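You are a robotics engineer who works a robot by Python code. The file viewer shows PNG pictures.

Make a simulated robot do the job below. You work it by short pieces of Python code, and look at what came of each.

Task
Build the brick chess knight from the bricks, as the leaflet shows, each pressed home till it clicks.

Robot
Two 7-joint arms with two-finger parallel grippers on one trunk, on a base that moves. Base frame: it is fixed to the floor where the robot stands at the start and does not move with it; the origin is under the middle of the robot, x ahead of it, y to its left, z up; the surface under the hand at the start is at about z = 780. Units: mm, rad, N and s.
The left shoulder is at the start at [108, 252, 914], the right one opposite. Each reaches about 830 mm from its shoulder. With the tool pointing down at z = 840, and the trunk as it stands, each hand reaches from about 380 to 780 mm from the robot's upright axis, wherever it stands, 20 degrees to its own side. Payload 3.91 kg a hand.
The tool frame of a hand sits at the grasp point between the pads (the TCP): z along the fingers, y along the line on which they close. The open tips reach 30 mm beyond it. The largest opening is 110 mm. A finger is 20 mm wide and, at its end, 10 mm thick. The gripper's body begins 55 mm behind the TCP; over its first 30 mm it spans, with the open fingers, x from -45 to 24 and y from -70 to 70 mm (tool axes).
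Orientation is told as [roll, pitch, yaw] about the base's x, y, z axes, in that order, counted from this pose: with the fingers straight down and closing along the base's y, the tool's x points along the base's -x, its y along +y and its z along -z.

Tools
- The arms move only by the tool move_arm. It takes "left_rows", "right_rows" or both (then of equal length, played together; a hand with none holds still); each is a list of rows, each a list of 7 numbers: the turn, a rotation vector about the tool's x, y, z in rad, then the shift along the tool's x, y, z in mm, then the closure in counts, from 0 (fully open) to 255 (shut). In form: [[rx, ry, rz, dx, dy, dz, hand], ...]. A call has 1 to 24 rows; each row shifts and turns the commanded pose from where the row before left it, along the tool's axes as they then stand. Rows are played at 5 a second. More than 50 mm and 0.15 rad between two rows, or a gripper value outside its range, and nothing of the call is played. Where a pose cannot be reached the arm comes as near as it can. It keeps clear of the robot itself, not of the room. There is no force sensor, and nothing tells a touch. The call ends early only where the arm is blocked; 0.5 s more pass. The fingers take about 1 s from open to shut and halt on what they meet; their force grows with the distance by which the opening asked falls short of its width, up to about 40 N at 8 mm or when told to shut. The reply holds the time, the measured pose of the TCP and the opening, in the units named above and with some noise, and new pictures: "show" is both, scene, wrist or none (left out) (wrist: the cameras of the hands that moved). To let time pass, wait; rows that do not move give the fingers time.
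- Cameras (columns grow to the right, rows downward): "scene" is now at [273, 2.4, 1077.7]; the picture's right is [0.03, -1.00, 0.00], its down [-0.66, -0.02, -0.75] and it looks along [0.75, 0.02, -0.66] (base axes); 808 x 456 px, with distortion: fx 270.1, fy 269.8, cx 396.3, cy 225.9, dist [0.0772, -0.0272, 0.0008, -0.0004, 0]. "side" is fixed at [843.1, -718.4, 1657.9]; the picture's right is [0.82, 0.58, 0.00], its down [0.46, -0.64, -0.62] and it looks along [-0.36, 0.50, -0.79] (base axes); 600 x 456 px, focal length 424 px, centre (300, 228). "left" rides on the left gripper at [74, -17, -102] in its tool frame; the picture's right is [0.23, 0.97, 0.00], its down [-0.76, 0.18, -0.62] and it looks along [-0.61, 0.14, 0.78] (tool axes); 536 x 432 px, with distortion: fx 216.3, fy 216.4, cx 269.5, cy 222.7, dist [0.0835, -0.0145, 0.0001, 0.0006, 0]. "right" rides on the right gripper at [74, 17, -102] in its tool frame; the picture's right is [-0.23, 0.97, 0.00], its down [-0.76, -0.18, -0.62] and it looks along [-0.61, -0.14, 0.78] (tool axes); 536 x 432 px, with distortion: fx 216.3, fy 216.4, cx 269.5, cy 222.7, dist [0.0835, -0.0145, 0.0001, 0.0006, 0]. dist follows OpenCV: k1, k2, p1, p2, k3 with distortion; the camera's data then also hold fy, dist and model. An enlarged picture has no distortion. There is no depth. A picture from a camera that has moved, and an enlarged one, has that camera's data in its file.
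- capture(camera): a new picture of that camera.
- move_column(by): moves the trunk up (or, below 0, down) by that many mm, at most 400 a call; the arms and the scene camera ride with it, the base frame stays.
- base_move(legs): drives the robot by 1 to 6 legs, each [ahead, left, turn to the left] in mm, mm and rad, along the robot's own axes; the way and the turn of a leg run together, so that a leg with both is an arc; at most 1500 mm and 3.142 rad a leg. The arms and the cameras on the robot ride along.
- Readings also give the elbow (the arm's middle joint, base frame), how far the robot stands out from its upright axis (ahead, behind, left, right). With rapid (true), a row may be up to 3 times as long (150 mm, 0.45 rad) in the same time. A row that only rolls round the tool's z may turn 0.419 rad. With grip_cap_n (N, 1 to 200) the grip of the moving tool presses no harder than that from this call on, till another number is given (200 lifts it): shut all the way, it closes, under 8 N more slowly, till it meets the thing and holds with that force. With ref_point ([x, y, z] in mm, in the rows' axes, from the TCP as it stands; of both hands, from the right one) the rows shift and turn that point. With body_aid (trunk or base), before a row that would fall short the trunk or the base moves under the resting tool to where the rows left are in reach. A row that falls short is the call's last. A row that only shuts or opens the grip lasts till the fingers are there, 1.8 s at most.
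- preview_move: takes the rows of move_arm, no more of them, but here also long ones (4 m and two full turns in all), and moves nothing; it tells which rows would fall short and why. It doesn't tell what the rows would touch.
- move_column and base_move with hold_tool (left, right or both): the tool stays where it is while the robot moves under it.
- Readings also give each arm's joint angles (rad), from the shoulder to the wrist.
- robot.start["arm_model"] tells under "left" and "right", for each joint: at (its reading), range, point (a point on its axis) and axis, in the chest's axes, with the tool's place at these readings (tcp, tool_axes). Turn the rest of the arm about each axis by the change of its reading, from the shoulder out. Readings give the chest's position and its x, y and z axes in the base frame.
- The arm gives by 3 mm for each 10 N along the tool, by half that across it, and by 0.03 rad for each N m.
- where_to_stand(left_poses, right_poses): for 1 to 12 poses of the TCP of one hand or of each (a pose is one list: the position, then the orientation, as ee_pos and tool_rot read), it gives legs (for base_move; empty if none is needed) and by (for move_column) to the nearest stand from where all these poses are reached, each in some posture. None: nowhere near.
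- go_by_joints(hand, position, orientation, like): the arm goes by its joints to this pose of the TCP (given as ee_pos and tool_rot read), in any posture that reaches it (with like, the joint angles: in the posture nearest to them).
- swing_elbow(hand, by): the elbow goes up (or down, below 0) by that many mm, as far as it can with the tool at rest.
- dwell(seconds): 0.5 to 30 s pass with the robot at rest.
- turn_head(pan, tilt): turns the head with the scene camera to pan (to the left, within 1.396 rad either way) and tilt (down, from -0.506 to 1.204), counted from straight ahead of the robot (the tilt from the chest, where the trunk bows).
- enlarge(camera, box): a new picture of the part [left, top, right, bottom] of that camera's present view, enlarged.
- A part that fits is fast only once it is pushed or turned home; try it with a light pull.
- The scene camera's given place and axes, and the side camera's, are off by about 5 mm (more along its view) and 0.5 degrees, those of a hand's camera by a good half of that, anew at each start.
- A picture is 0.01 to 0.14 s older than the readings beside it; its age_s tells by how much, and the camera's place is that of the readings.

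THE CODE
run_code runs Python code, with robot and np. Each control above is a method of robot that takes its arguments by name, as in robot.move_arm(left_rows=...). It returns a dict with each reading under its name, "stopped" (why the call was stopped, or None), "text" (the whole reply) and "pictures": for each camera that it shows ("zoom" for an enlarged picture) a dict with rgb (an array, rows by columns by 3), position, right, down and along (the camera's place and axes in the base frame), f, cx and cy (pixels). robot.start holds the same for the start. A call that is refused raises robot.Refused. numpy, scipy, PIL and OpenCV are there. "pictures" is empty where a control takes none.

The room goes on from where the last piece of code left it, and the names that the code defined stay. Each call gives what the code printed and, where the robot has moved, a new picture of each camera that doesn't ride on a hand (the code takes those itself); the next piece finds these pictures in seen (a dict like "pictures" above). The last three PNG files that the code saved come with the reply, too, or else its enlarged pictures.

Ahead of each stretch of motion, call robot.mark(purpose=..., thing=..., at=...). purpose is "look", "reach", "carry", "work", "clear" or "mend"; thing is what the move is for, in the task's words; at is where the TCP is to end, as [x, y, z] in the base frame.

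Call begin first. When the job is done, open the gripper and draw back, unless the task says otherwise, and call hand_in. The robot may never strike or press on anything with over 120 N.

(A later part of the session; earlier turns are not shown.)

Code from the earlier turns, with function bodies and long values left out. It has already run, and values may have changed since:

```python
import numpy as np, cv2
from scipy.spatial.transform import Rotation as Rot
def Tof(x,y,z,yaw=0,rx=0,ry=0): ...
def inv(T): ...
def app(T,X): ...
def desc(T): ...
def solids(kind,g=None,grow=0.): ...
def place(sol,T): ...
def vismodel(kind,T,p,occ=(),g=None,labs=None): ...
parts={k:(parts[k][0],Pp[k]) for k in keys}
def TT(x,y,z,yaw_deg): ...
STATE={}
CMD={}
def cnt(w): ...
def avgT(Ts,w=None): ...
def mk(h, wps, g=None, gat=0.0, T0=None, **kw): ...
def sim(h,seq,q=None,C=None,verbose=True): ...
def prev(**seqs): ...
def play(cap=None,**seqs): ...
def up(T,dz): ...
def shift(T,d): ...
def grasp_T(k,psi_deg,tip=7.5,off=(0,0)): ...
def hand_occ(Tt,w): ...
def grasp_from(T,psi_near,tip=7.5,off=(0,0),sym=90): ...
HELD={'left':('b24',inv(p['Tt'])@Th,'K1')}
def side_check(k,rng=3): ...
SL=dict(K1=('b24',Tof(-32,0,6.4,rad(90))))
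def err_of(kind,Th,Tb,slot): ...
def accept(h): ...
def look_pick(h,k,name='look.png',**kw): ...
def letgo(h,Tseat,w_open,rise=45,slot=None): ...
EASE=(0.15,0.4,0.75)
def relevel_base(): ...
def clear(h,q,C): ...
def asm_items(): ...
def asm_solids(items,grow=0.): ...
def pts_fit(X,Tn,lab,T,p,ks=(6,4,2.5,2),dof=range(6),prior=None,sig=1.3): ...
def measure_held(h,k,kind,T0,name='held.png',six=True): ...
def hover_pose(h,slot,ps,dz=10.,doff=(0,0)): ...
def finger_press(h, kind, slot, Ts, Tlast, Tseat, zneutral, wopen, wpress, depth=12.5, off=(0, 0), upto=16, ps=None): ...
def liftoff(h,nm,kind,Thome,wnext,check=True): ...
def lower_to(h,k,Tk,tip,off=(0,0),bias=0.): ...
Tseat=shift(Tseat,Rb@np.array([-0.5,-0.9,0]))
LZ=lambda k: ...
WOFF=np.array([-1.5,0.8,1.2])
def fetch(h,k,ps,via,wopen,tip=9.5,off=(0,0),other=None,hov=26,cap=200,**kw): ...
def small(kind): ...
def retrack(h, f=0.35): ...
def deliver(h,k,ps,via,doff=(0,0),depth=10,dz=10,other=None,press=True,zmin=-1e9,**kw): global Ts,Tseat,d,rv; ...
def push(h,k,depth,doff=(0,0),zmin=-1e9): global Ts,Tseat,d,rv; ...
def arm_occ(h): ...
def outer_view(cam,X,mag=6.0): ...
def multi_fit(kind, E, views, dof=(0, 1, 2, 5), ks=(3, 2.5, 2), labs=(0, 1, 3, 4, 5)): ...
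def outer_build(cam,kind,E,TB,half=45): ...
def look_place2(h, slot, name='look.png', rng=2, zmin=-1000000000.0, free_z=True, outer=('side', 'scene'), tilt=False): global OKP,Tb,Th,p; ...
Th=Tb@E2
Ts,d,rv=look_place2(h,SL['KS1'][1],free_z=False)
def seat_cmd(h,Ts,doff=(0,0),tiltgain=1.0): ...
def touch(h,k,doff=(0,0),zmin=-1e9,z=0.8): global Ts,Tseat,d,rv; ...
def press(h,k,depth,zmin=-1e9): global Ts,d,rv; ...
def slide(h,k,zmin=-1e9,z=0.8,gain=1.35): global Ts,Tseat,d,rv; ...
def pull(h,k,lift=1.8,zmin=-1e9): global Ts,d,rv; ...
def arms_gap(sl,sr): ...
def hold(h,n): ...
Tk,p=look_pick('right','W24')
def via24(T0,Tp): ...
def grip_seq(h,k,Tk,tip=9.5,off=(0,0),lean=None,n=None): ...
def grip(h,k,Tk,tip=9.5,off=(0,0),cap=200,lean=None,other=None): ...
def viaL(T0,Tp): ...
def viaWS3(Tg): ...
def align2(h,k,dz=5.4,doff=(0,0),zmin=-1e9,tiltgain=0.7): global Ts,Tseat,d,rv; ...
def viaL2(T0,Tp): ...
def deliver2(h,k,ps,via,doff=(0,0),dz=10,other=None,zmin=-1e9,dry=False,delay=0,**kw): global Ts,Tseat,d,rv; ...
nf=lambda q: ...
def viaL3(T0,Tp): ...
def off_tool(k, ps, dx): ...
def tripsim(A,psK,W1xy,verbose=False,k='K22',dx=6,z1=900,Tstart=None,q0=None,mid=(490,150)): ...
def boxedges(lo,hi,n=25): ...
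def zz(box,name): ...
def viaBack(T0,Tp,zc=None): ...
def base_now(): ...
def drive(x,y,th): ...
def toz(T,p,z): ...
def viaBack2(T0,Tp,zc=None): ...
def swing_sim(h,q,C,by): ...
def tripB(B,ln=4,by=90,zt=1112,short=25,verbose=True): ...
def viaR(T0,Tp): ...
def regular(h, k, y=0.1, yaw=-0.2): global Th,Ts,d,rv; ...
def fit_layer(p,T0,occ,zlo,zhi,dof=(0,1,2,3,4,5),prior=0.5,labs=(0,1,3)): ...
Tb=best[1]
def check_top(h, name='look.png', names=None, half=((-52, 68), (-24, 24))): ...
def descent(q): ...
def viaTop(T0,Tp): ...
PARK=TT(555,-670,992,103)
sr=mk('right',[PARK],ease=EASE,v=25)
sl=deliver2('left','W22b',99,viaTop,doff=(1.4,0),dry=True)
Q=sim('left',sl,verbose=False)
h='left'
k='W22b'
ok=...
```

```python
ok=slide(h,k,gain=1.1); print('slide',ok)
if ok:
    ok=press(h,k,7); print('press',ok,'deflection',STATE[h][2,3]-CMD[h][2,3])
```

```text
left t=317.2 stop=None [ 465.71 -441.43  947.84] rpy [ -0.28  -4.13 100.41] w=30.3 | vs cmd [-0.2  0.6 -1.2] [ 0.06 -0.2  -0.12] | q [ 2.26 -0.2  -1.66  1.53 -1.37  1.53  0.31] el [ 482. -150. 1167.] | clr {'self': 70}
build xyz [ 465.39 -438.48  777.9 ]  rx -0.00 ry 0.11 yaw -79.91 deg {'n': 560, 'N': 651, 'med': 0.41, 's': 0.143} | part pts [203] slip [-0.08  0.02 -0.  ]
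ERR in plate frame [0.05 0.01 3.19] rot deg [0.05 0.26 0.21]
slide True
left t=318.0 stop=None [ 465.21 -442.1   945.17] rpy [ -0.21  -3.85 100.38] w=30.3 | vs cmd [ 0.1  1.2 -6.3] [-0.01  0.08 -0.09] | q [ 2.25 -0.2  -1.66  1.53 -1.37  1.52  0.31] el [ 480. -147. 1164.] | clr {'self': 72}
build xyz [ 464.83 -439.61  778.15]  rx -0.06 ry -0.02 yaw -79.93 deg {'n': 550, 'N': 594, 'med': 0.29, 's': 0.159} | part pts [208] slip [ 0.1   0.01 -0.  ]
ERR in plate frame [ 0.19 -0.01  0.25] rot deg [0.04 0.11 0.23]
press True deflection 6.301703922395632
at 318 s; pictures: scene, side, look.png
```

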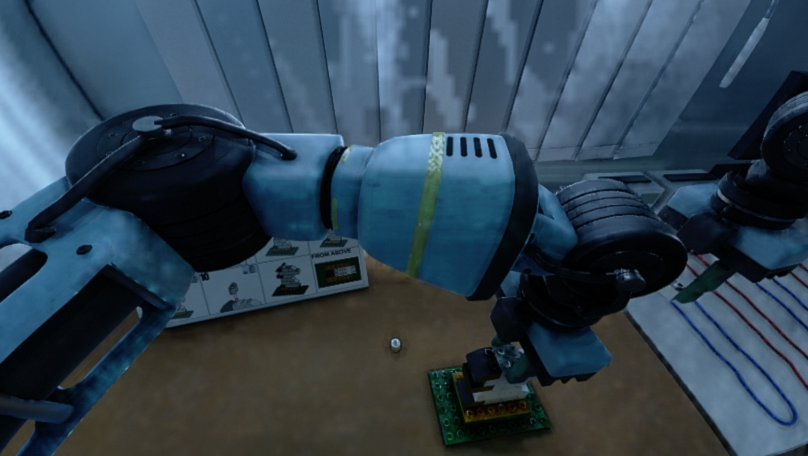

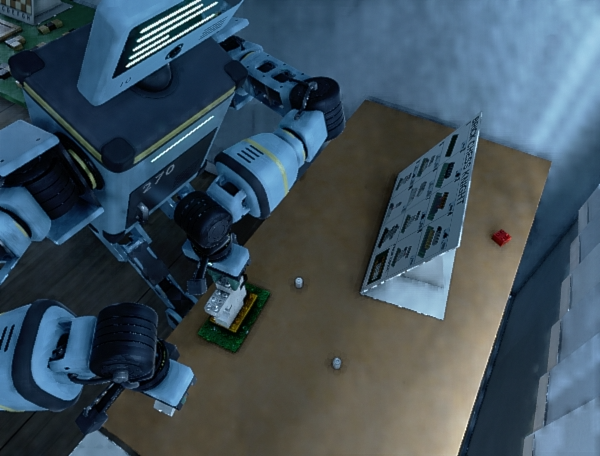

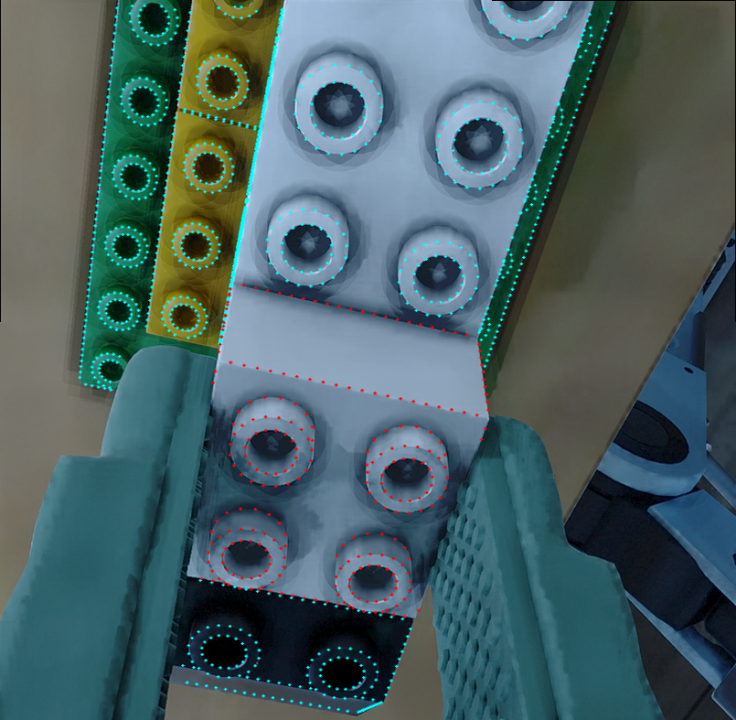

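```python
d_before=d.copy(); accept(h); play(**{h:[(up(Tseat,-9),255),(up(Tseat,-10.8),255)]})
Ts,d,rv=look_place2(h,SL[k][1],free_z=False,rng=1.5); print('further travel',d_before[2]-d[2],'deflection',STATE[h][2,3]-CMD[h][2,3])
if OKP and abs(d[2])<0.5:
    ok=pull(h,k,1.4); print('pull',ok)
```

```text
left t=318.7 stop=None [ 465.39 -442.05  945.22] rpy [ -0.23  -3.86 100.42] w=30.3 | vs cmd [ -0.2   1.  -10.2] [ 0.    0.08 -0.14] | q [ 2.25 -0.2  -1.66  1.52 -1.37  1.52  0.31] el [ 480. -150. 1164.] | clr {'self': 72}
build xyz [ 465.05 -439.49  778.26]  rx -0.04 ry 0.01 yaw -79.89 deg {'n': 583, 'N': 628, 'med': 0.33, 's': 0.163} | part pts [202] slip [ 0.    0.01 -0.  ]
ERR in plate frame [ 0.18 -0.01  0.19] rot deg [0.04 0.08 0.23]
further travel 0.06072286993196485 deflection 10.148881253645413
left t=319.5 stop=None [ 465.54 -442.32  945.31] rpy [ -0.21  -3.93 100.31] w=30.3 | vs cmd [0.9 1.  2.1] [-0.    0.   -0.03] | q [ 2.25 -0.19 -1.66  1.53 -1.37  1.52  0.32] el [ 481. -148. 1161.] | clr {'self': 71}
build xyz [ 465.28 -439.63  778.36]  rx 0.01 ry 0.05 yaw -80.00 deg {'n': 575, 'N': 622, 'med': 0.3, 's': 0.161} | part pts [205] slip [-0.02  0.   -0.  ]
ERR in plate frame [ 0.13 -0.01  0.17] rot deg [-0.03  0.12  0.32]
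plate rose 0.1, gap change -0.02
pull True
at 320 s; pictures: scene, side, look.png
```

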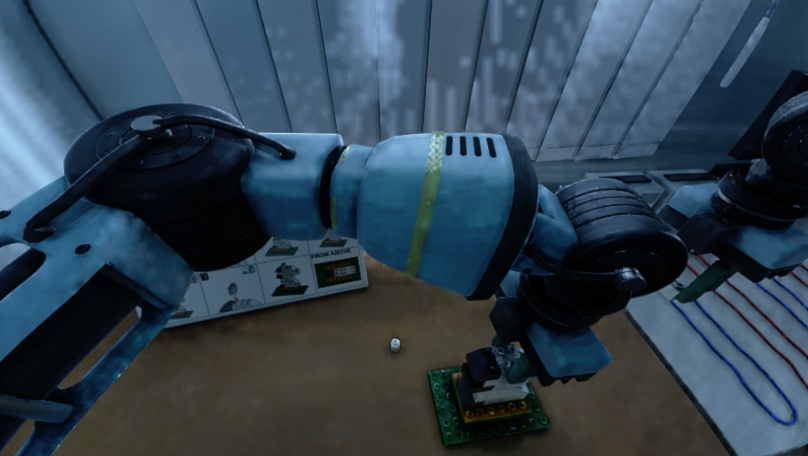

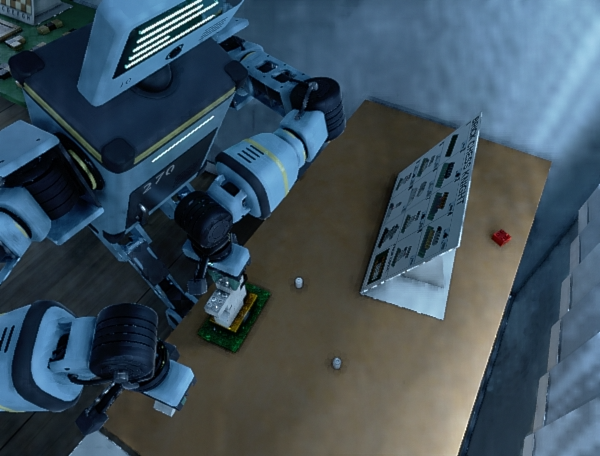

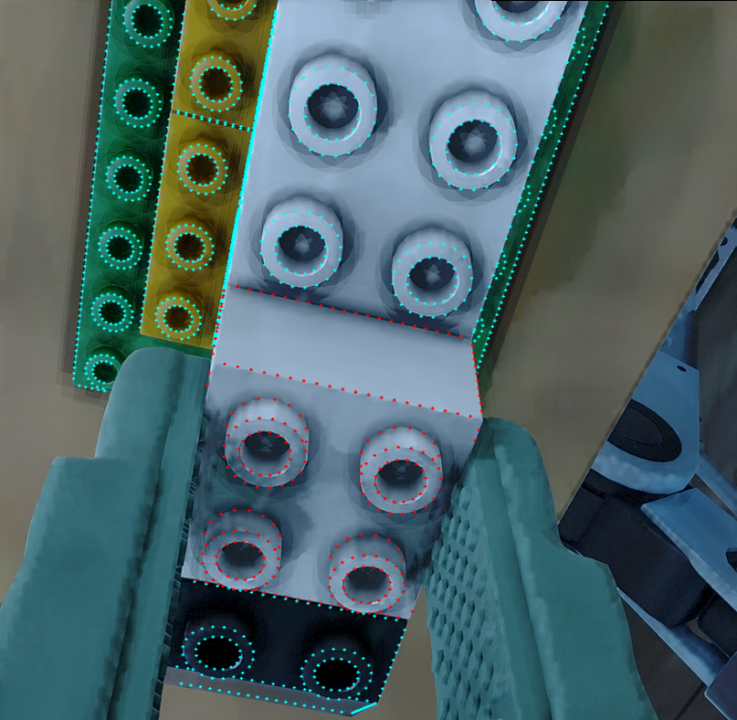

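```python
accept('left'); letgo('left',Tseat,42,rise=38); relevel_base()
T=check_top('left',names=['KS2','W22b'])
side_check('R1'); side_check('R2')
TgR=shift(grasp_T('R1',190,tip=9.0),WOFF); T0=CMD['left']
M1=TT(505,-375,975,125); M2=TT(536,-303,900,175)
sl=mk('left',[M1,M2,up(TgR,26)],g=cnt(34),gat=0.9,rad=50,ease=EASE); print([tuple(np.round(t[:3,3]).astype(int).tolist()) for t,g in sl])
def viaR(T0,Tp):
    B=up(Tp,34); B[:3,3]+=parts['BASE'][1][:3,0]*4
    return [B]
THING='white slope brick'
sr=deliver2('right','WS2',99,viaR,doff=(1.4,0),dry=True,delay=6); g_=arms_gap(sl,sr); t=prev(left=sl,right=sr)
```

```text
left t=321.1 stop=None [ 466.59 -442.    983.14] rpy [ -0.22  -4.03 100.4 ] w=41.3 | vs cmd [ 0.7 -0.1  0.5] [-0.   -0.1  -0.12] | q [ 2.32 -0.19 -1.61  1.51 -1.31  1.57  0.3 ] el [ 476. -145. 1183.] | clr {'self': 58}
build xyz [ 465.89 -439.43  778.  ]  rx -0.06 ry 0.05 yaw -79.97 deg {'n': 2044, 'N': 2249, 'med': 0.35}
KS2 dz 0.23 {'n': 147, 'N': 212, 'med': 0.69}
W22b dz -0.07 {'n': 262, 'N': 294, 'med': 0.58}
side R1 xyz [ 539.54 -296.03  777.  ]  rx 0.00 ry 0.00 yaw -2.83 deg {'n': 123, 'N': 134, 'med': 0.33, 'g': {}, 's': 0.22} moved [-0.   0.1  0. ]
side R2 xyz [ 716.71 -408.34  777.  ]  rx 0.00 ry 0.00 yaw -1.73 deg {'n': 132, 'N': 135, 'med': 0.28, 'g': {}, 's': 0.229} moved [ 0.1 -0.   0. ]
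[(468, -439, 983), (472, -431, 982), (481, -417, 980), (492, -398, 977), (502, -378, 969), (508, -366, 962), (513, -356, 954), (517, -346, 945), (522, -336, 934), (526, -326, 924), (529, -318, 914), (532, -312, 904), (537, -301, 878), (538, -297, 858), (538, -296, 847), (538, -295, 843)]
 sim right rows 15 err 0.0 jm 0.23 {'leaf': 311, 'wall': 456, 'table': 295, 'self': 68} q [ 2.2   0.79 -1.58  2.29  1.69 -1.57 -0.26] el [ 417. -775. 1141.]
[(555, -670, 992), (555, -670, 992), (555, -670, 992), (555, -670, 992), (555, -670, 992), (555, -670, 992), (553, -664, 992), (546, -649, 992), (533, -619, 991), (517, -580, 991), (500, -541, 990), (484, -502, 988), (473, -475, 978), (472, -472, 961), (472, -471, 955)]
 sim left rows 16 err 0.0 jm 0.23 {'leaf': 118, 'wall': 407, 'table': 202, 'self': 59} q [ 2.17  0.23 -1.91  1.78 -1.54  1.24  1.7 ] el [ 495.   -6. 1131.]
 sim right rows 15 err 0.0 jm 0.23 {'leaf': 311, 'wall': 456, 'table': 295, 'self': 68} q [ 2.2   0.79 -1.58  2.29  1.69 -1.57 -0.26] el [ 417. -775. 1141.]
 arms gap 87
 preview: every row is in reach
at 321 s; pictures: scene, side, look.png
```

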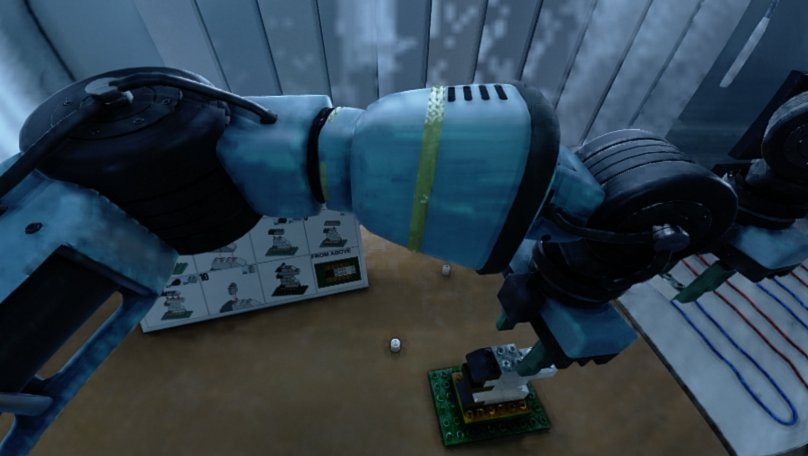

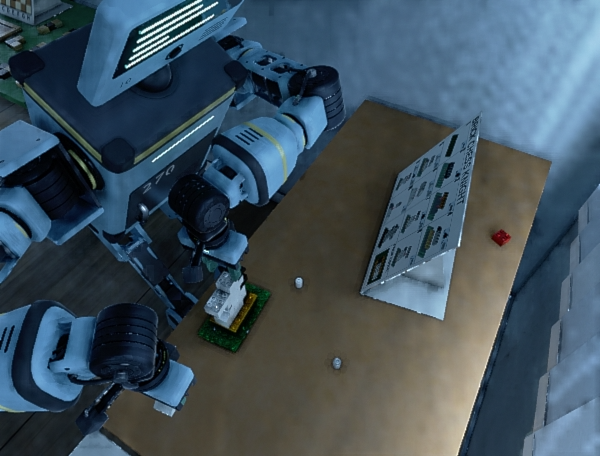

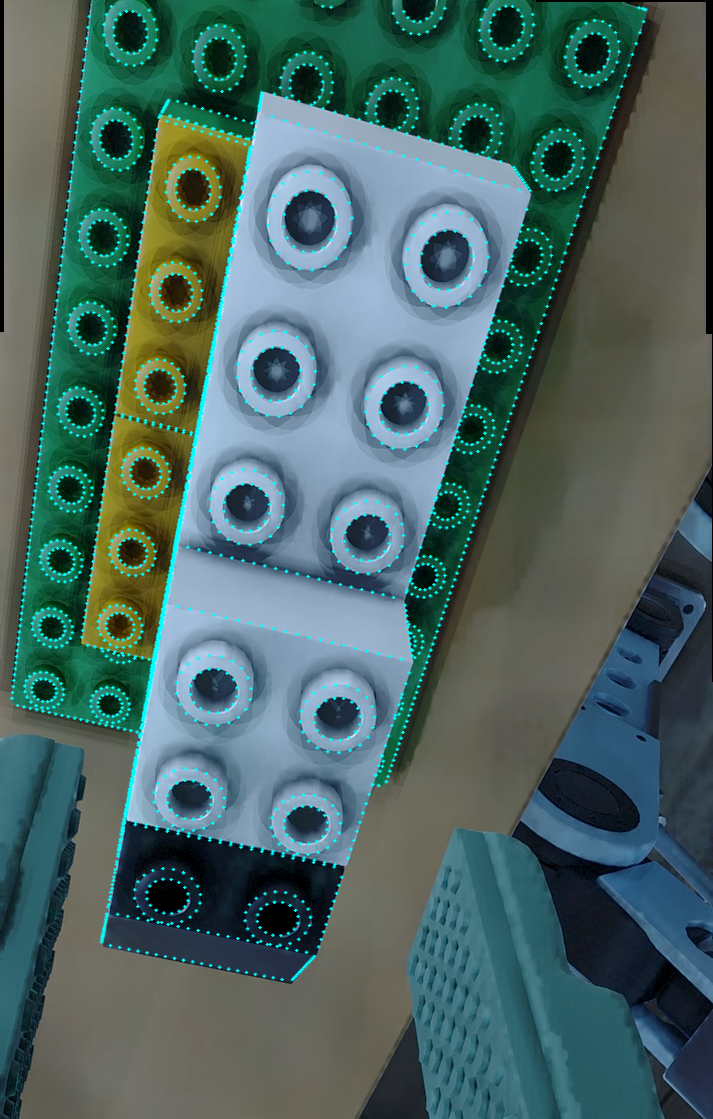

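```python
M1=TT(520,-360,984,125); M2=TT(537,-302,900,175)
sl=mk('left',[M1,M2,up(TgR,26)],g=cnt(34),gat=0.9,rad=45,ease=EASE); print([tuple(np.round(t[:3,3]).astype(int).tolist()) for t,g in sl])
sr=deliver2('right','WS2',99,viaR,doff=(1.4,0),dry=True,delay=6); g_=arms_gap(sl,sr); t=prev(left=sl,right=sr)
if g_>40 and 'every row' in t:
    ok=deliver2('right','WS2',99,viaR,doff=(1.4,0),delay=6,other={'left':sl}); print(ok)
```

```text
[(469, -438, 984), (475, -429, 984), (486, -411, 984), (501, -388, 983), (514, -367, 977), (520, -355, 969), (524, -346, 961), (527, -337, 950), (529, -329, 938), (531, -321, 927), (533, -314, 916), (535, -309, 905), (537, -300, 879), (538, -297, 858), (538, -296, 847), (538, -295, 843)]
 sim right rows 15 err 0.0 jm 0.23 {'leaf': 311, 'wall': 456, 'table': 295, 'self': 68} q [ 2.2   0.79 -1.58  2.29  1.69 -1.57 -0.26] el [ 417. -775. 1141.]
[(555, -670, 992), (555, -670, 992), (555, -670, 992), (555, -670, 992), (555, -670, 992), (555, -670, 992), (553, -664, 992), (546, -649, 992), (533, -619, 991), (517, -580, 991), (500, -541, 990), (484, -502, 988), (473, -475, 978), (472, -472, 961), (472, -471, 955)]
 sim left rows 16 err 0.0 jm 0.23 {'leaf': 118, 'wall': 407, 'table': 202, 'self': 59} q [ 2.17  0.23 -1.91  1.78 -1.54  1.25  1.7 ] el [ 495.   -6. 1130.]
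 sim right rows 15 err 0.0 jm 0.23 {'leaf': 311, 'wall': 456, 'table': 295, 'self': 68} q [ 2.2   0.79 -1.58  2.29  1.69 -1.57 -0.26] el [ 417. -775. 1141.]
 arms gap 88
 preview: every row is in reach
 sim right rows 15 err 0.0 jm 0.23 {'leaf': 311, 'wall': 456, 'table': 295, 'self': 68} q [ 2.2   0.79 -1.58  2.29  1.69 -1.57 -0.26] el [ 417. -775. 1141.]
right t=324.6 stop=None [ 471.34 -471.17  955.95] rpy [ -0.26  -0.09 100.32] w=30.1 | vs cmd [ 0.1  0.2 -0.8] [ 0.12  0.05 -0.24] | q [ 2.21  0.8  -1.58  2.28  1.69 -1.57 -0.27] el [ 413. -776. 1140.] | clr {'self': 78}
left t=324.6 stop=None [ 538.26 -294.91  843.5 ] rpy [   0.08    0.14 -170.18] w=34.1 | vs cmd [ 0.2 -0.4 -0.3] [-0.08  0.14  0.18] | q [ 2.18  0.23 -1.91  1.77 -1.54  1.25  1.7 ] el [ 494.   -7. 1134.] | clr {}
build xyz [ 464.38 -438.89  779.3 ]  rx -0.07 ry 0.00 yaw -80.01 deg {'n': 705, 'N': 750, 'med': 0.39, 's': 0.139} | part pts [143, 101, 74] slip [0.13 0.04 0.22]
ERR in plate frame [ 5.25  1.2  10.46] rot deg [ 0.18 -0.05  0.2 ]
right t=325.3 stop=None [ 470.49 -467.11  950.22] rpy [-0.26 -0.1  99.83] w=30.1 | vs cmd [ 0.5 -0.9 -0. ] [0.21 0.06 0.13] | q [ 2.2   0.78 -1.59  2.29  1.67 -1.56 -0.24] el [ 420. -771. 1140.] | clr {}
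build xyz [ 465.25 -439.22  779.27]  rx -0.07 ry 0.03 yaw -79.94 deg {'n': 716, 'N': 769, 'med': 0.36, 's': 0.149} | part pts [134] slip [-0.03  0.03  0.  ]
ERR in plate frame [0.53 0.23 4.77] rot deg [ 0.19 -0.06 -0.18]
True
at 325 s; pictures: scene, side, look.png
```

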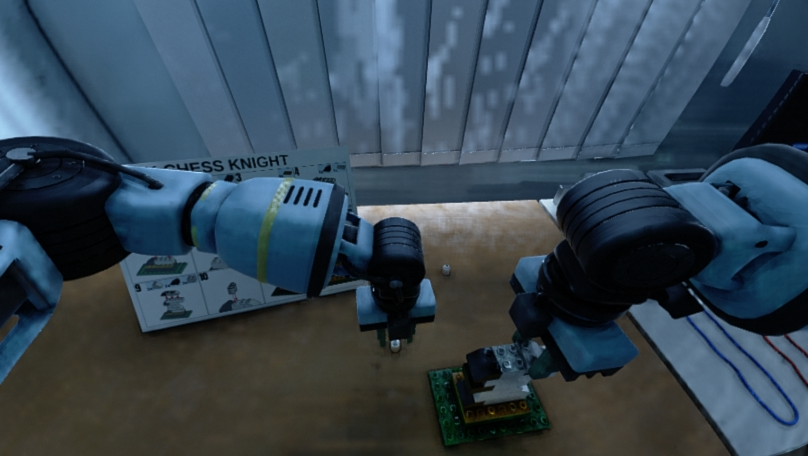

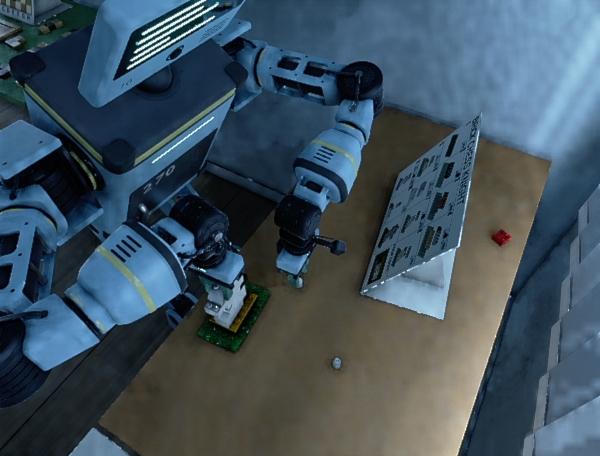

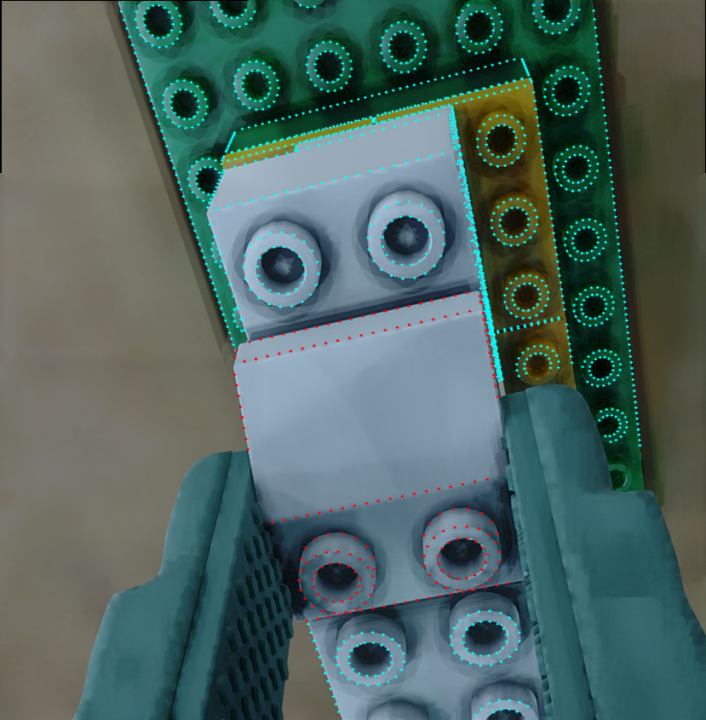

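```python
h='right'; k='WS2'
ok=touch(h,k,doff=(0.1,0),z=1.0); print('touch',ok)
if ok:
    ok=press(h,k,5.5); print('press',ok,'deflection',STATE[h][2,3]-CMD[h][2,3])
    occ=hand_occ(p['Tt'],p['w'])+place(solids('slope',grow=1.0),Th)
    for nm,lo,hi in(('top',120,200),('low',-1,40)):
        T,info=fit_layer(p,Tb,occ,lo,hi); print(nm,desc(T),info,'nose pt',np.round(app(T,[56,0,127.9])[0],2))
```

```text
right t=326.2 stop=None [ 469.69 -466.82  948.22] rpy [ -0.13  -0.21 100.05] w=30.1 | vs cmd [ 0.5 -0.3 -1.8] [ 0.15 -0.03  0.09] | q [ 2.19  0.78 -1.59  2.29  1.67 -1.56 -0.25] el [ 417. -770. 1136.] | clr {}
build xyz [ 464.89 -439.22  778.79]  rx -0.02 ry 0.10 yaw -80.18 deg {'n': 700, 'N': 778, 'med': 0.43, 's': 0.121} | part pts [140] slip [ 0.01 -0.   -0.  ]
ERR in plate frame [-0.07  0.03  3.28] rot deg [ 0.01 -0.03  0.24]
touch True
right t=327.2 stop=None [ 469.37 -467.02  944.76] rpy [ -0.1   -0.11 100.09] w=30.1 | vs cmd [ 0.6  0.  -4.8] [0.12 0.08 0.05] | q [ 2.19  0.78 -1.59  2.29  1.66 -1.56 -0.25] el [ 419. -769. 1136.] | clr {}
build xyz [ 464.35 -439.51  778.5 ]  rx -0.12 ry 0.10 yaw -80.11 deg {'n': 678, 'N': 733, 'med': 0.43, 's': 0.139} | part pts [137] slip [ 0.02  0.04 -0.  ]
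ERR in plate frame [-0.02  0.03  0.12] rot deg [ 0.07 -0.13  0.43]
press True deflection 4.810953871707397
top xyz [ 464.56 -439.6   778.31]  rx -0.03 ry 0.02 yaw -80.05 deg {'n': 163, 'N': 191, 'med': 0.3} nose pt [ 474.3  -494.79  906.18]
low xyz [ 464.39 -439.6   778.65]  rx -0.03 ry -0.10 yaw -80.15 deg {'n': 787, 'N': 842, 'med': 0.34} nose pt [ 473.99 -494.53  906.65]
at 327 s; pictures: scene, side, look.png
```

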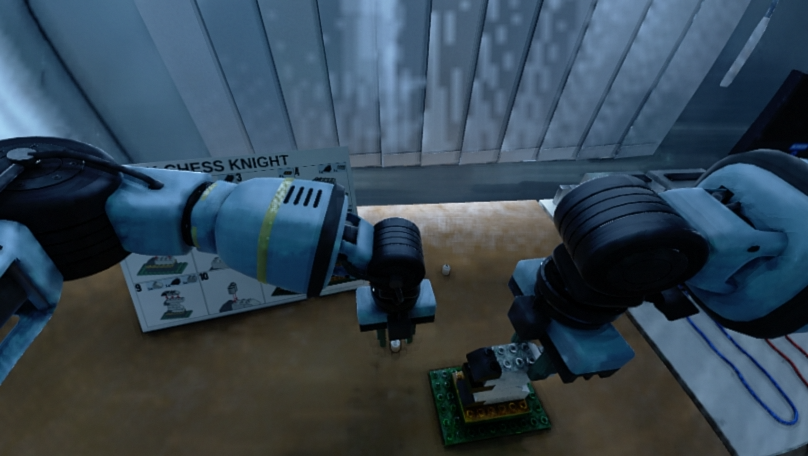

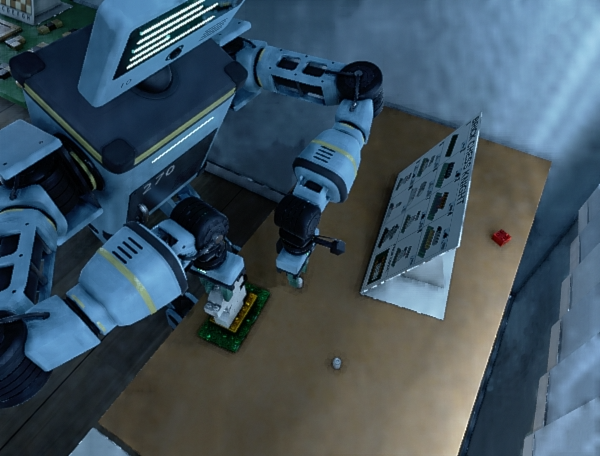

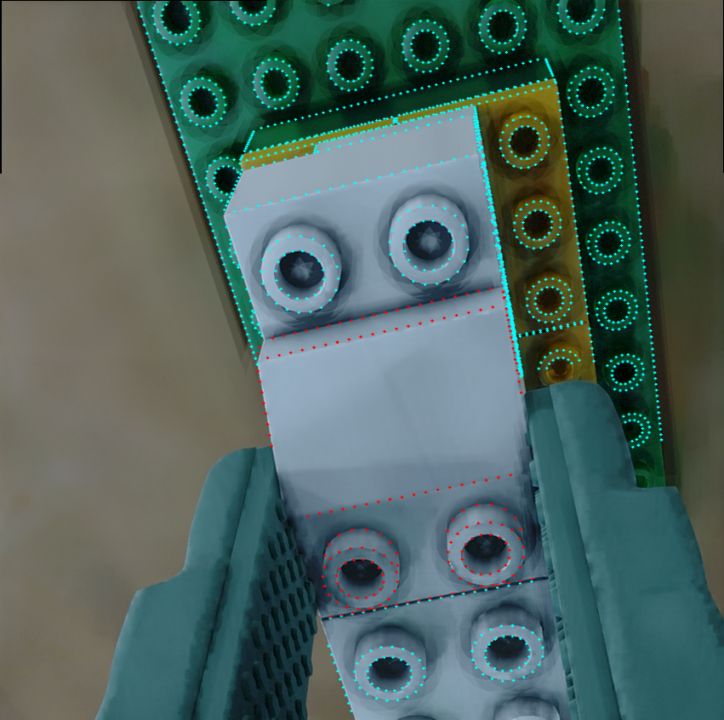

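```python
def dz_held(h,k):
    kind=HELD[h][0]; s=SL[k][1]; oc0=hand_occ(p['Tt'],p['w'])
    T,info=fit_layer(p,Tb,oc0+place(solids(kind,grow=1.0),Th),-1,300,prior=0.15)
    oc=oc0+place(asm_solids(asm_items()),T); X,Tn,lab,v=vismodel(kind,T@s,p,oc,labs=(0,1,3,4,5))
    T2,i2=pts_fit(X[v],Tn[v],lab[v],T@s,p,ks=(4,3,2.5,2),dof=[2],prior=0.0); print('build',desc(T),info,k,'dz %.2f'%(inv(T)@T2-s)[2,3],i2); return (inv(T)@T2-s)[2,3],T
dz0,T=dz_held(h,k)
if abs(dz0)<0.3:
    ok=pull(h,k,1.3); print('pull',ok); dz1,T=dz_held(h,k)
```

```text
build xyz [ 464.35 -439.5   778.54]  rx -0.11 ry 0.10 yaw -80.11 deg {'n': 985, 'N': 1066, 'med': 0.47} WS2 dz 0.09 {'n': 118, 'N': 178, 'med': 0.64}
right t=327.8 stop=None [ 469.71 -466.83  945.09] rpy [ -0.06  -0.09 100.07] w=30.1 | vs cmd [ 0.5 -0.4  1.8] [0.08 0.09 0.07] | q [ 2.19  0.78 -1.59  2.29  1.66 -1.56 -0.25] el [ 419. -769. 1136.] | clr {}
build xyz [ 464.64 -439.33  778.81]  rx -0.14 ry 0.10 yaw -80.15 deg {'n': 719, 'N': 753, 'med': 0.38, 's': 0.139} | part pts [139] slip [-0.04  0.03 -0.  ]
ERR in plate frame [-0.05  0.05  0.13] rot deg [ 0.05 -0.14  0.48]
plate rose 0.3, gap change 0.01
pull True
build xyz [ 464.64 -439.33  778.85]  rx -0.13 ry 0.10 yaw -80.15 deg {'n': 1023, 'N': 1086, 'med': 0.44} WS2 dz 0.17 {'n': 119, 'N': 178, 'med': 0.71}
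at 328 s; pictures: scene, side, look.png
```

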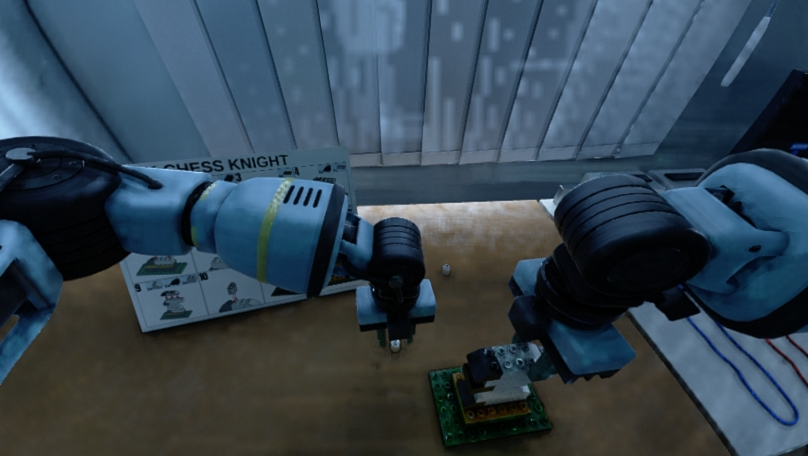

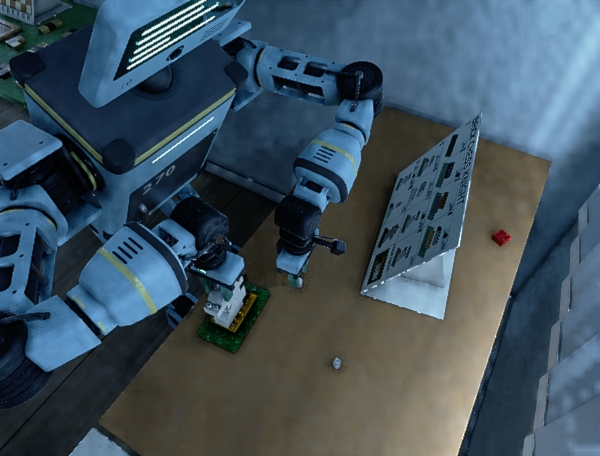

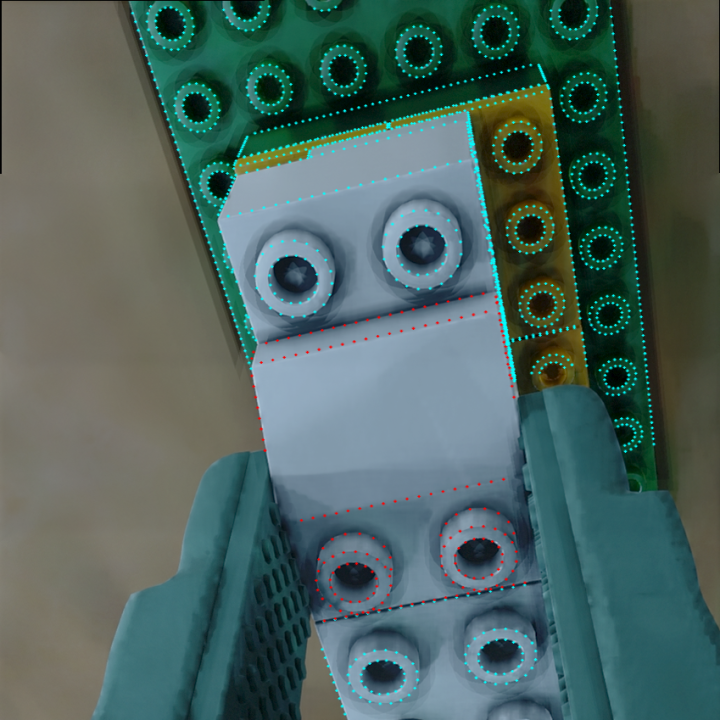

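```python
accept(h); zb=Tb[2,3]; play(**{h:[(up(Tseat,3.0),255)]})
Ts,d,rv=look_place2(h,SL[k][1],free_z=False)
bestT=None
for ry in(0,-0.4,-0.8):
    P0=Tof(28,0,128); R=np.eye(4); R[:3,:3]=Rot.from_rotvec([0,np.radians(ry),0]).as_matrix()
    T,info=fit_layer(p,Tb@P0@R@inv(P0),hand_occ(p['Tt'],p['w'])+place(solids('slope',grow=1.0),Th),-1,200,prior=0.1)
    if bestT is None or info['n']>bestT[0]: bestT=(info['n'],T,info)
Tb=bestT[1]; print(desc(Tb),bestT[2],'rose',Tb[2,3]-zb,'err',err_of('slope',Th,Tb,SL[k][1])[1:]); dz1,T=dz_held(h,k)
```

```text
right t=328.5 stop=None [ 468.36 -467.9   947.35] rpy [  0.19  -0.1  100.06] w=30.1 | vs cmd [1.3 1.2 1.1] [-0.16  0.09  0.08] | q [ 2.19  0.78 -1.59  2.29  1.67 -1.57 -0.25] el [ 418. -773. 1135.] | clr {}
build xyz [ 462.59 -440.52  781.08]  rx -0.36 ry 0.10 yaw -80.16 deg {'n': 666, 'N': 737, 'med': 0.36, 's': 0.135} | part pts [140] slip [ 0.01  0.01 -0.  ]
ERR in plate frame [-0.04  0.12  0.13] rot deg [ 0.03 -0.14  0.53]
xyz [ 462.58 -440.51  781.08]  rx -0.38 ry 0.10 yaw -80.15 deg {'n': 982, 'N': 1055, 'med': 0.43} rose 2.263817661046346 err (array([-0.04,  0.08,  0.14]), array([ 0.05, -0.15,  0.52]))
build xyz [ 462.58 -440.51  781.08]  rx -0.38 ry 0.10 yaw -80.15 deg {'n': 982, 'N': 1055, 'med': 0.43} WS2 dz 0.15 {'n': 119, 'N': 178, 'med': 0.72}
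at 328 s; pictures: scene, side, look.png
```

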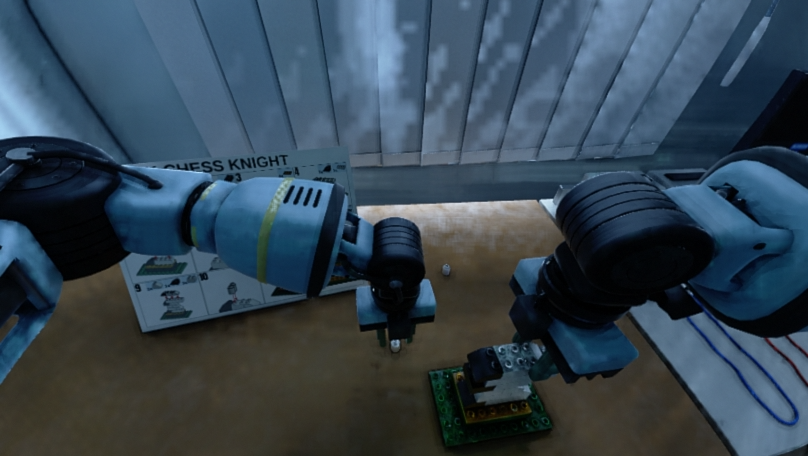

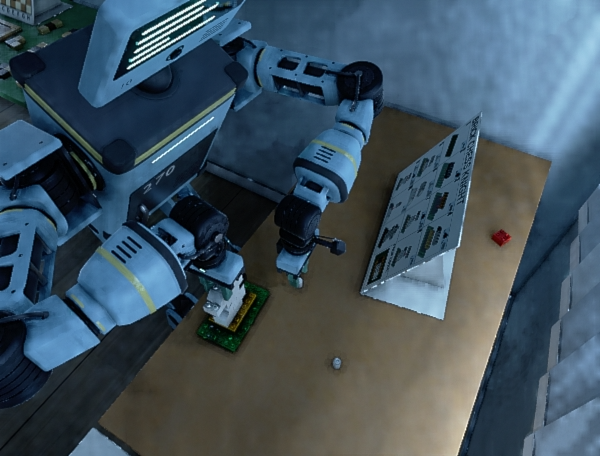

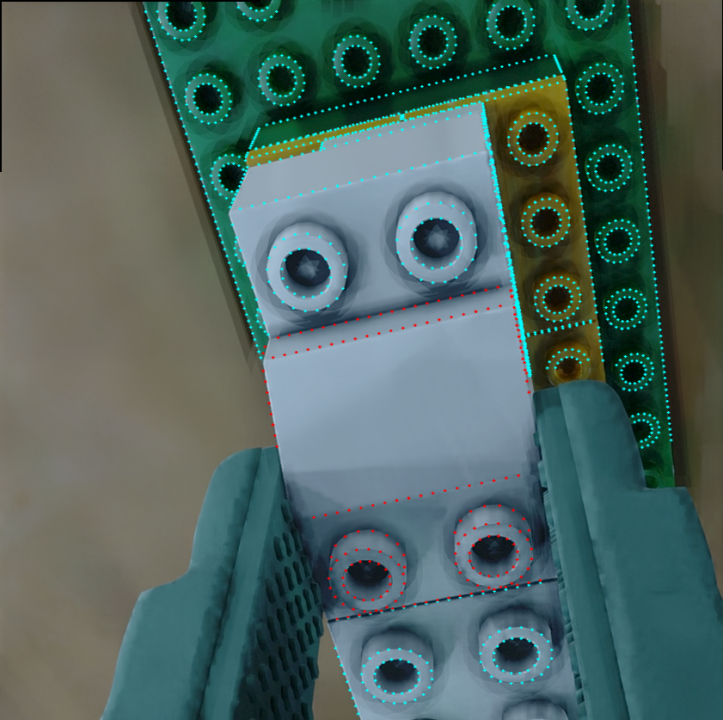

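```python
parts['BASE']=('base',Tb); letgo('right',up(Tseat,-0.3),42,rise=39); relevel_base()
T=check_top('right',names=['KS2','W22b','WS2','W26'],name='top.png')
TkL,pL=look_pick('left','R1',name='lookL.png'); print(pL['ok'])
```

```text
right t=330.0 stop=None [ 468.25 -467.04  983.14] rpy [  0.07  -0.11 100.08] w=41.4 | vs cmd [0.4 1.1 0.8] [-0.05  0.07  0.06] | q [ 2.25  0.78 -1.52  2.27  1.77 -1.62 -0.25] el [ 415. -773. 1152.] | clr {'self': 62}
build xyz [ 462.16 -440.02  778.72]  rx -0.13 ry 0.03 yaw -80.09 deg {'n': 1708, 'N': 1883, 'med': 0.45}
W26 dz 0.26 {'n': 258, 'N': 272, 'med': 0.42}
KS2 dz 0.16 {'n': 169, 'N': 208, 'med': 0.55}
W22b dz -0.17 {'n': 249, 'N': 264, 'med': 0.42}
WS2 dz 0.08 {'n': 190, 'N': 234, 'med': 0.39}
R1 xyz [ 537.21 -295.51  776.32]  rx 0.00 ry 0.00 yaw -2.83 deg {'n': 123, 'N': 134, 'med': 0.42, 's': 0.182} | moved [-2.4  0.6 -0.7]
True
at 330 s; pictures: scene, side, top.png, lookL.png
```

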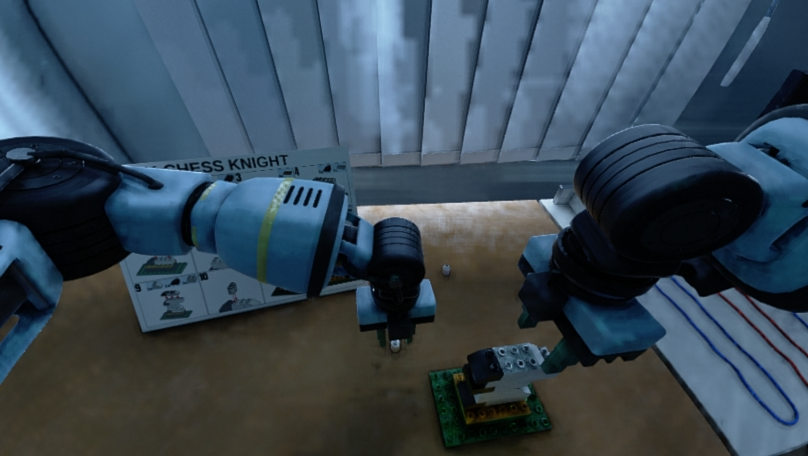

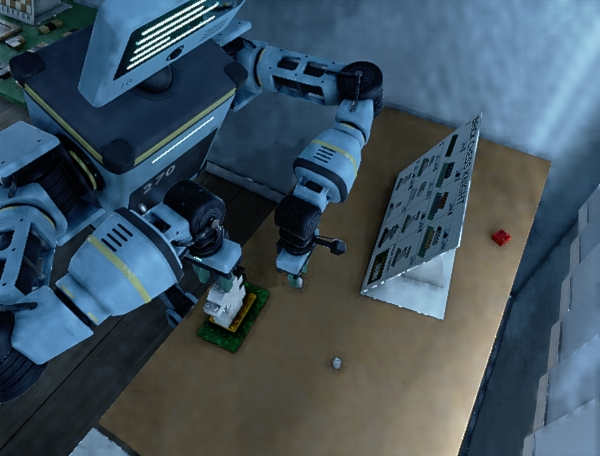

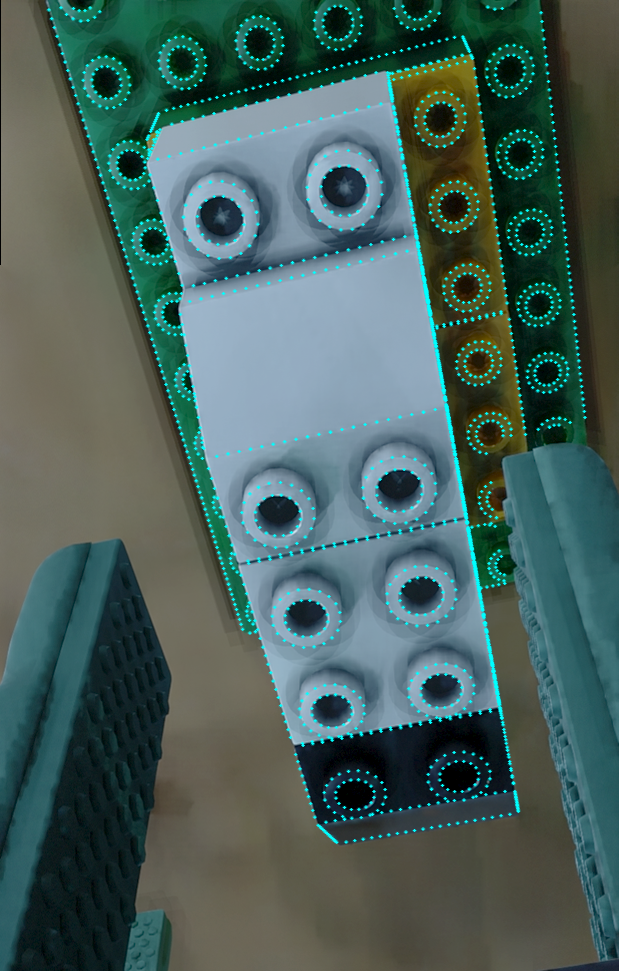

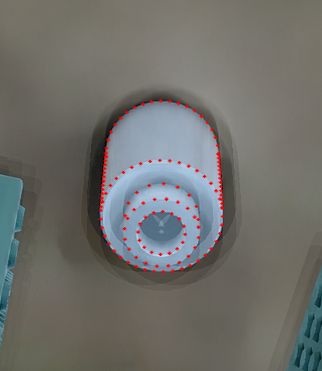

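```python
TkL2=toz(TkL,pL,778.1); print(desc(TkL2))
TgR=shift(grasp_T('R2',145,tip=9.0),WOFF); T0=CMD['right']
M1=TT(560,-478,982,112); M2=TT(708,-415,905,140)
sr=mk('right',[M1,M2,up(TgR,26)],g=cnt(34),gat=0.7,rad=60,ease=EASE); print([tuple(np.round(t[:3,3]).astype(int).tolist()) for t,g in sr])
sl=grip_seq('left','R1',TkL2,tip=9.0,n=len(sr)); g_=arms_gap(sl,sr); t=prev(left=sl,right=sr)
if g_>35 and 'every row' in t:
    THING='white round brick'
    robot.mark(purpose='reach',thing=THING,at=[float(v) for v in np.round(sl[-1][0][:3,3])])
    ok=grip('left','R1',TkL2,tip=9.0,other={'right':sr}); print(ok)
    TkR,pR=look_pick('right','R2',name='lookR.png'); print(pR['ok'])
```

```text
xyz [ 538.01 -295.19  778.1 ]  rx 0.00 ry 0.00 yaw -2.83 deg
[(476, -467, 984), (493, -469, 983), (526, -473, 982), (568, -470, 974), (604, -459, 959), (640, -444, 940), (676, -429, 921), (702, -417, 897), (712, -410, 867), (714, -408, 850), (715, -408, 843)]
 sim left rows 12 err 0.0 jm 0.62 {'leaf': 106, 'wall': 406, 'table': 176, 'self': 162} q [ 2.13  0.22 -1.94  1.74 -1.58  1.21  1.69] el [ 494.   -9. 1115.]
 sim right rows 11 err 0.0 jm 0.27 {'leaf': 131, 'wall': 257, 'table': 202, 'self': 68} q [ 1.98  0.26 -1.63  1.1   1.52 -1.45 -1.69] el [ 490. -615. 1073.]
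 arms gap 74
 preview: every row is in reach
left t=333.3 stop=None [ 538.2  -295.    817.79] rpy [  -0.09   -0.41 -170.17] w=14.2 | vs cmd [-0.6 -0.1 -0.5] [ 0.05 -0.31  0.17] | q [ 2.12  0.22 -1.94  1.74 -1.58  1.21  1.68] el [ 493.  -12. 1118.] | clr {}
right t=333.3 stop=None [ 715.12 -408.65  842.53] rpy [  0.28   0.02 145.15] w=34.2 | vs cmd [0.6 0.9 0.7] [-0.28  0.02 -0.15] | q [ 1.96  0.26 -1.64  1.09  1.52 -1.44 -1.7 ] el [ 491. -614. 1072.] | clr {}
held {'n': 66, 'N': 80, 'med': 0.49, 's': 0.15} in tool xyz [  0.58   0.24 -40.32]  rx 0.00 ry -0.42 yaw 167.34 deg
tip [[ 0.59  0.36 10.31]]
True
R2 xyz [ 715.75 -406.34  778.34]  rx 0.00 ry 0.00 yaw -1.73 deg {'n': 121, 'N': 133, 'med': 0.35, 's': 0.18} | moved [-0.9  2.   1.3]
True
at 333 s; pictures: scene, side, held.png, lookR.png
```

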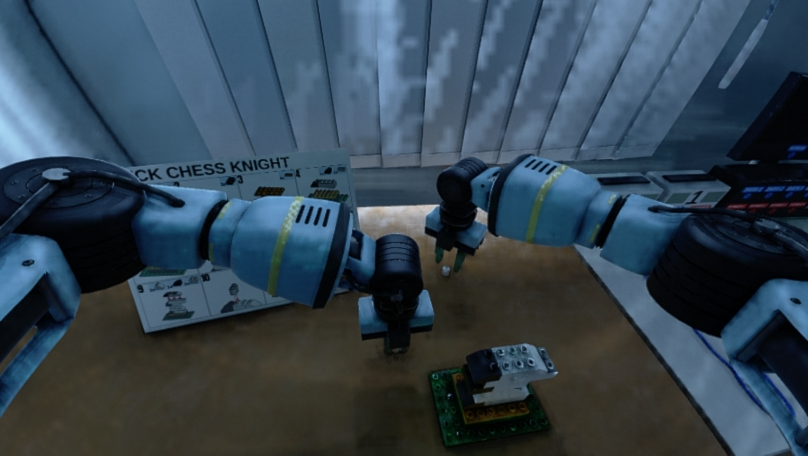

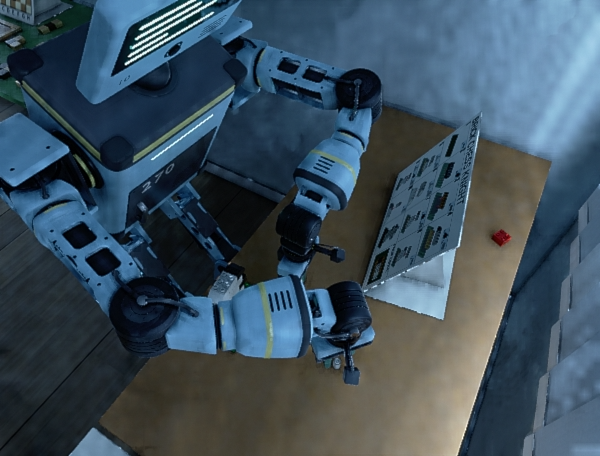

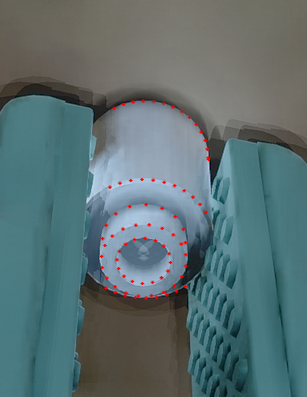

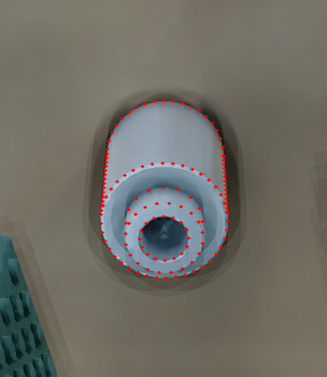

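```python
TkR2=toz(TkR,pR,778.4)
robot.mark(purpose='reach',thing=THING,at=[float(v) for v in np.round(grasp_from(TkR2,145,tip=9.0)[:3,3])])
ok=grip('right','R2',TkR2,tip=9.0); print(ok)
ZR={'left':817.8-778.1,'right':STATE['right'][2,3]-778.4}; print(ZR)
T0=CMD['right']; PARK=TT(610,-625,1000,172)
sr=mk('right',[up(T0,70),PARK],rad=50,ease=EASE,v=36)
def viaRound(T0,Tp):
    A=up(T0,90); M=avgT([T0,Tp],[0.65,0.35]); M[2,3]=Tp[2,3]+20
    return [A,M,up(Tp,22)]
sl=deliver2('left','R1',190,viaRound,dry=True); g_=arms_gap(sl,sr); t=prev(left=sl,right=sr)
```

```text
right t=334.9 stop=None [ 715.62 -405.93  817.03] rpy [ -0.21   0.03 145.14] w=14.4 | vs cmd [0.2 0.8 0.6] [-0.08  0.05 -0.14] | q [ 1.92  0.24 -1.65  1.06  1.49 -1.4  -1.71] el [ 489. -611. 1062.] | clr {}
held {'n': 67, 'N': 80, 'med': 0.46, 's': 0.136} in tool xyz [  0.18  -0.09 -39.21]  rx -0.16 ry 0.14 yaw -146.87 deg
tip [[ 0.08 -0.2   9.21]]
True
{'left': 39.69999999999993, 'right': np.float64(38.63415947731107)}
 sim left rows 11 err 0.0 jm 0.27 {'leaf': 107, 'wall': 406, 'table': 182, 'self': 47} q [ 2.38 -0.14 -1.68  1.64 -1.27  1.4   1.91] el [ 475. -128. 1209.]
[(539, -295, 823), (539, -295, 839), (539, -295, 869), (535, -301, 909), (526, -316, 945), (513, -337, 976), (494, -367, 994), (473, -401, 997), (458, -426, 994), (453, -433, 982), (453, -433, 976)]
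 sim left rows 11 err 0.0 jm 0.27 {'leaf': 107, 'wall': 406, 'table': 182, 'self': 47} q [ 2.38 -0.14 -1.68  1.64 -1.27  1.4   1.91] el [ 475. -128. 1209.]
 sim right rows 13 err 0.0 jm 0.29 {'leaf': 127, 'wall': 257, 'table': 181, 'self': 192} q [ 2.2   0.97 -1.52  1.74  1.67 -1.71 -2.23] el [ 372. -816. 1143.]
 arms gap 90
 preview: every row is in reach
at 335 s; pictures: scene, side, held.png
```

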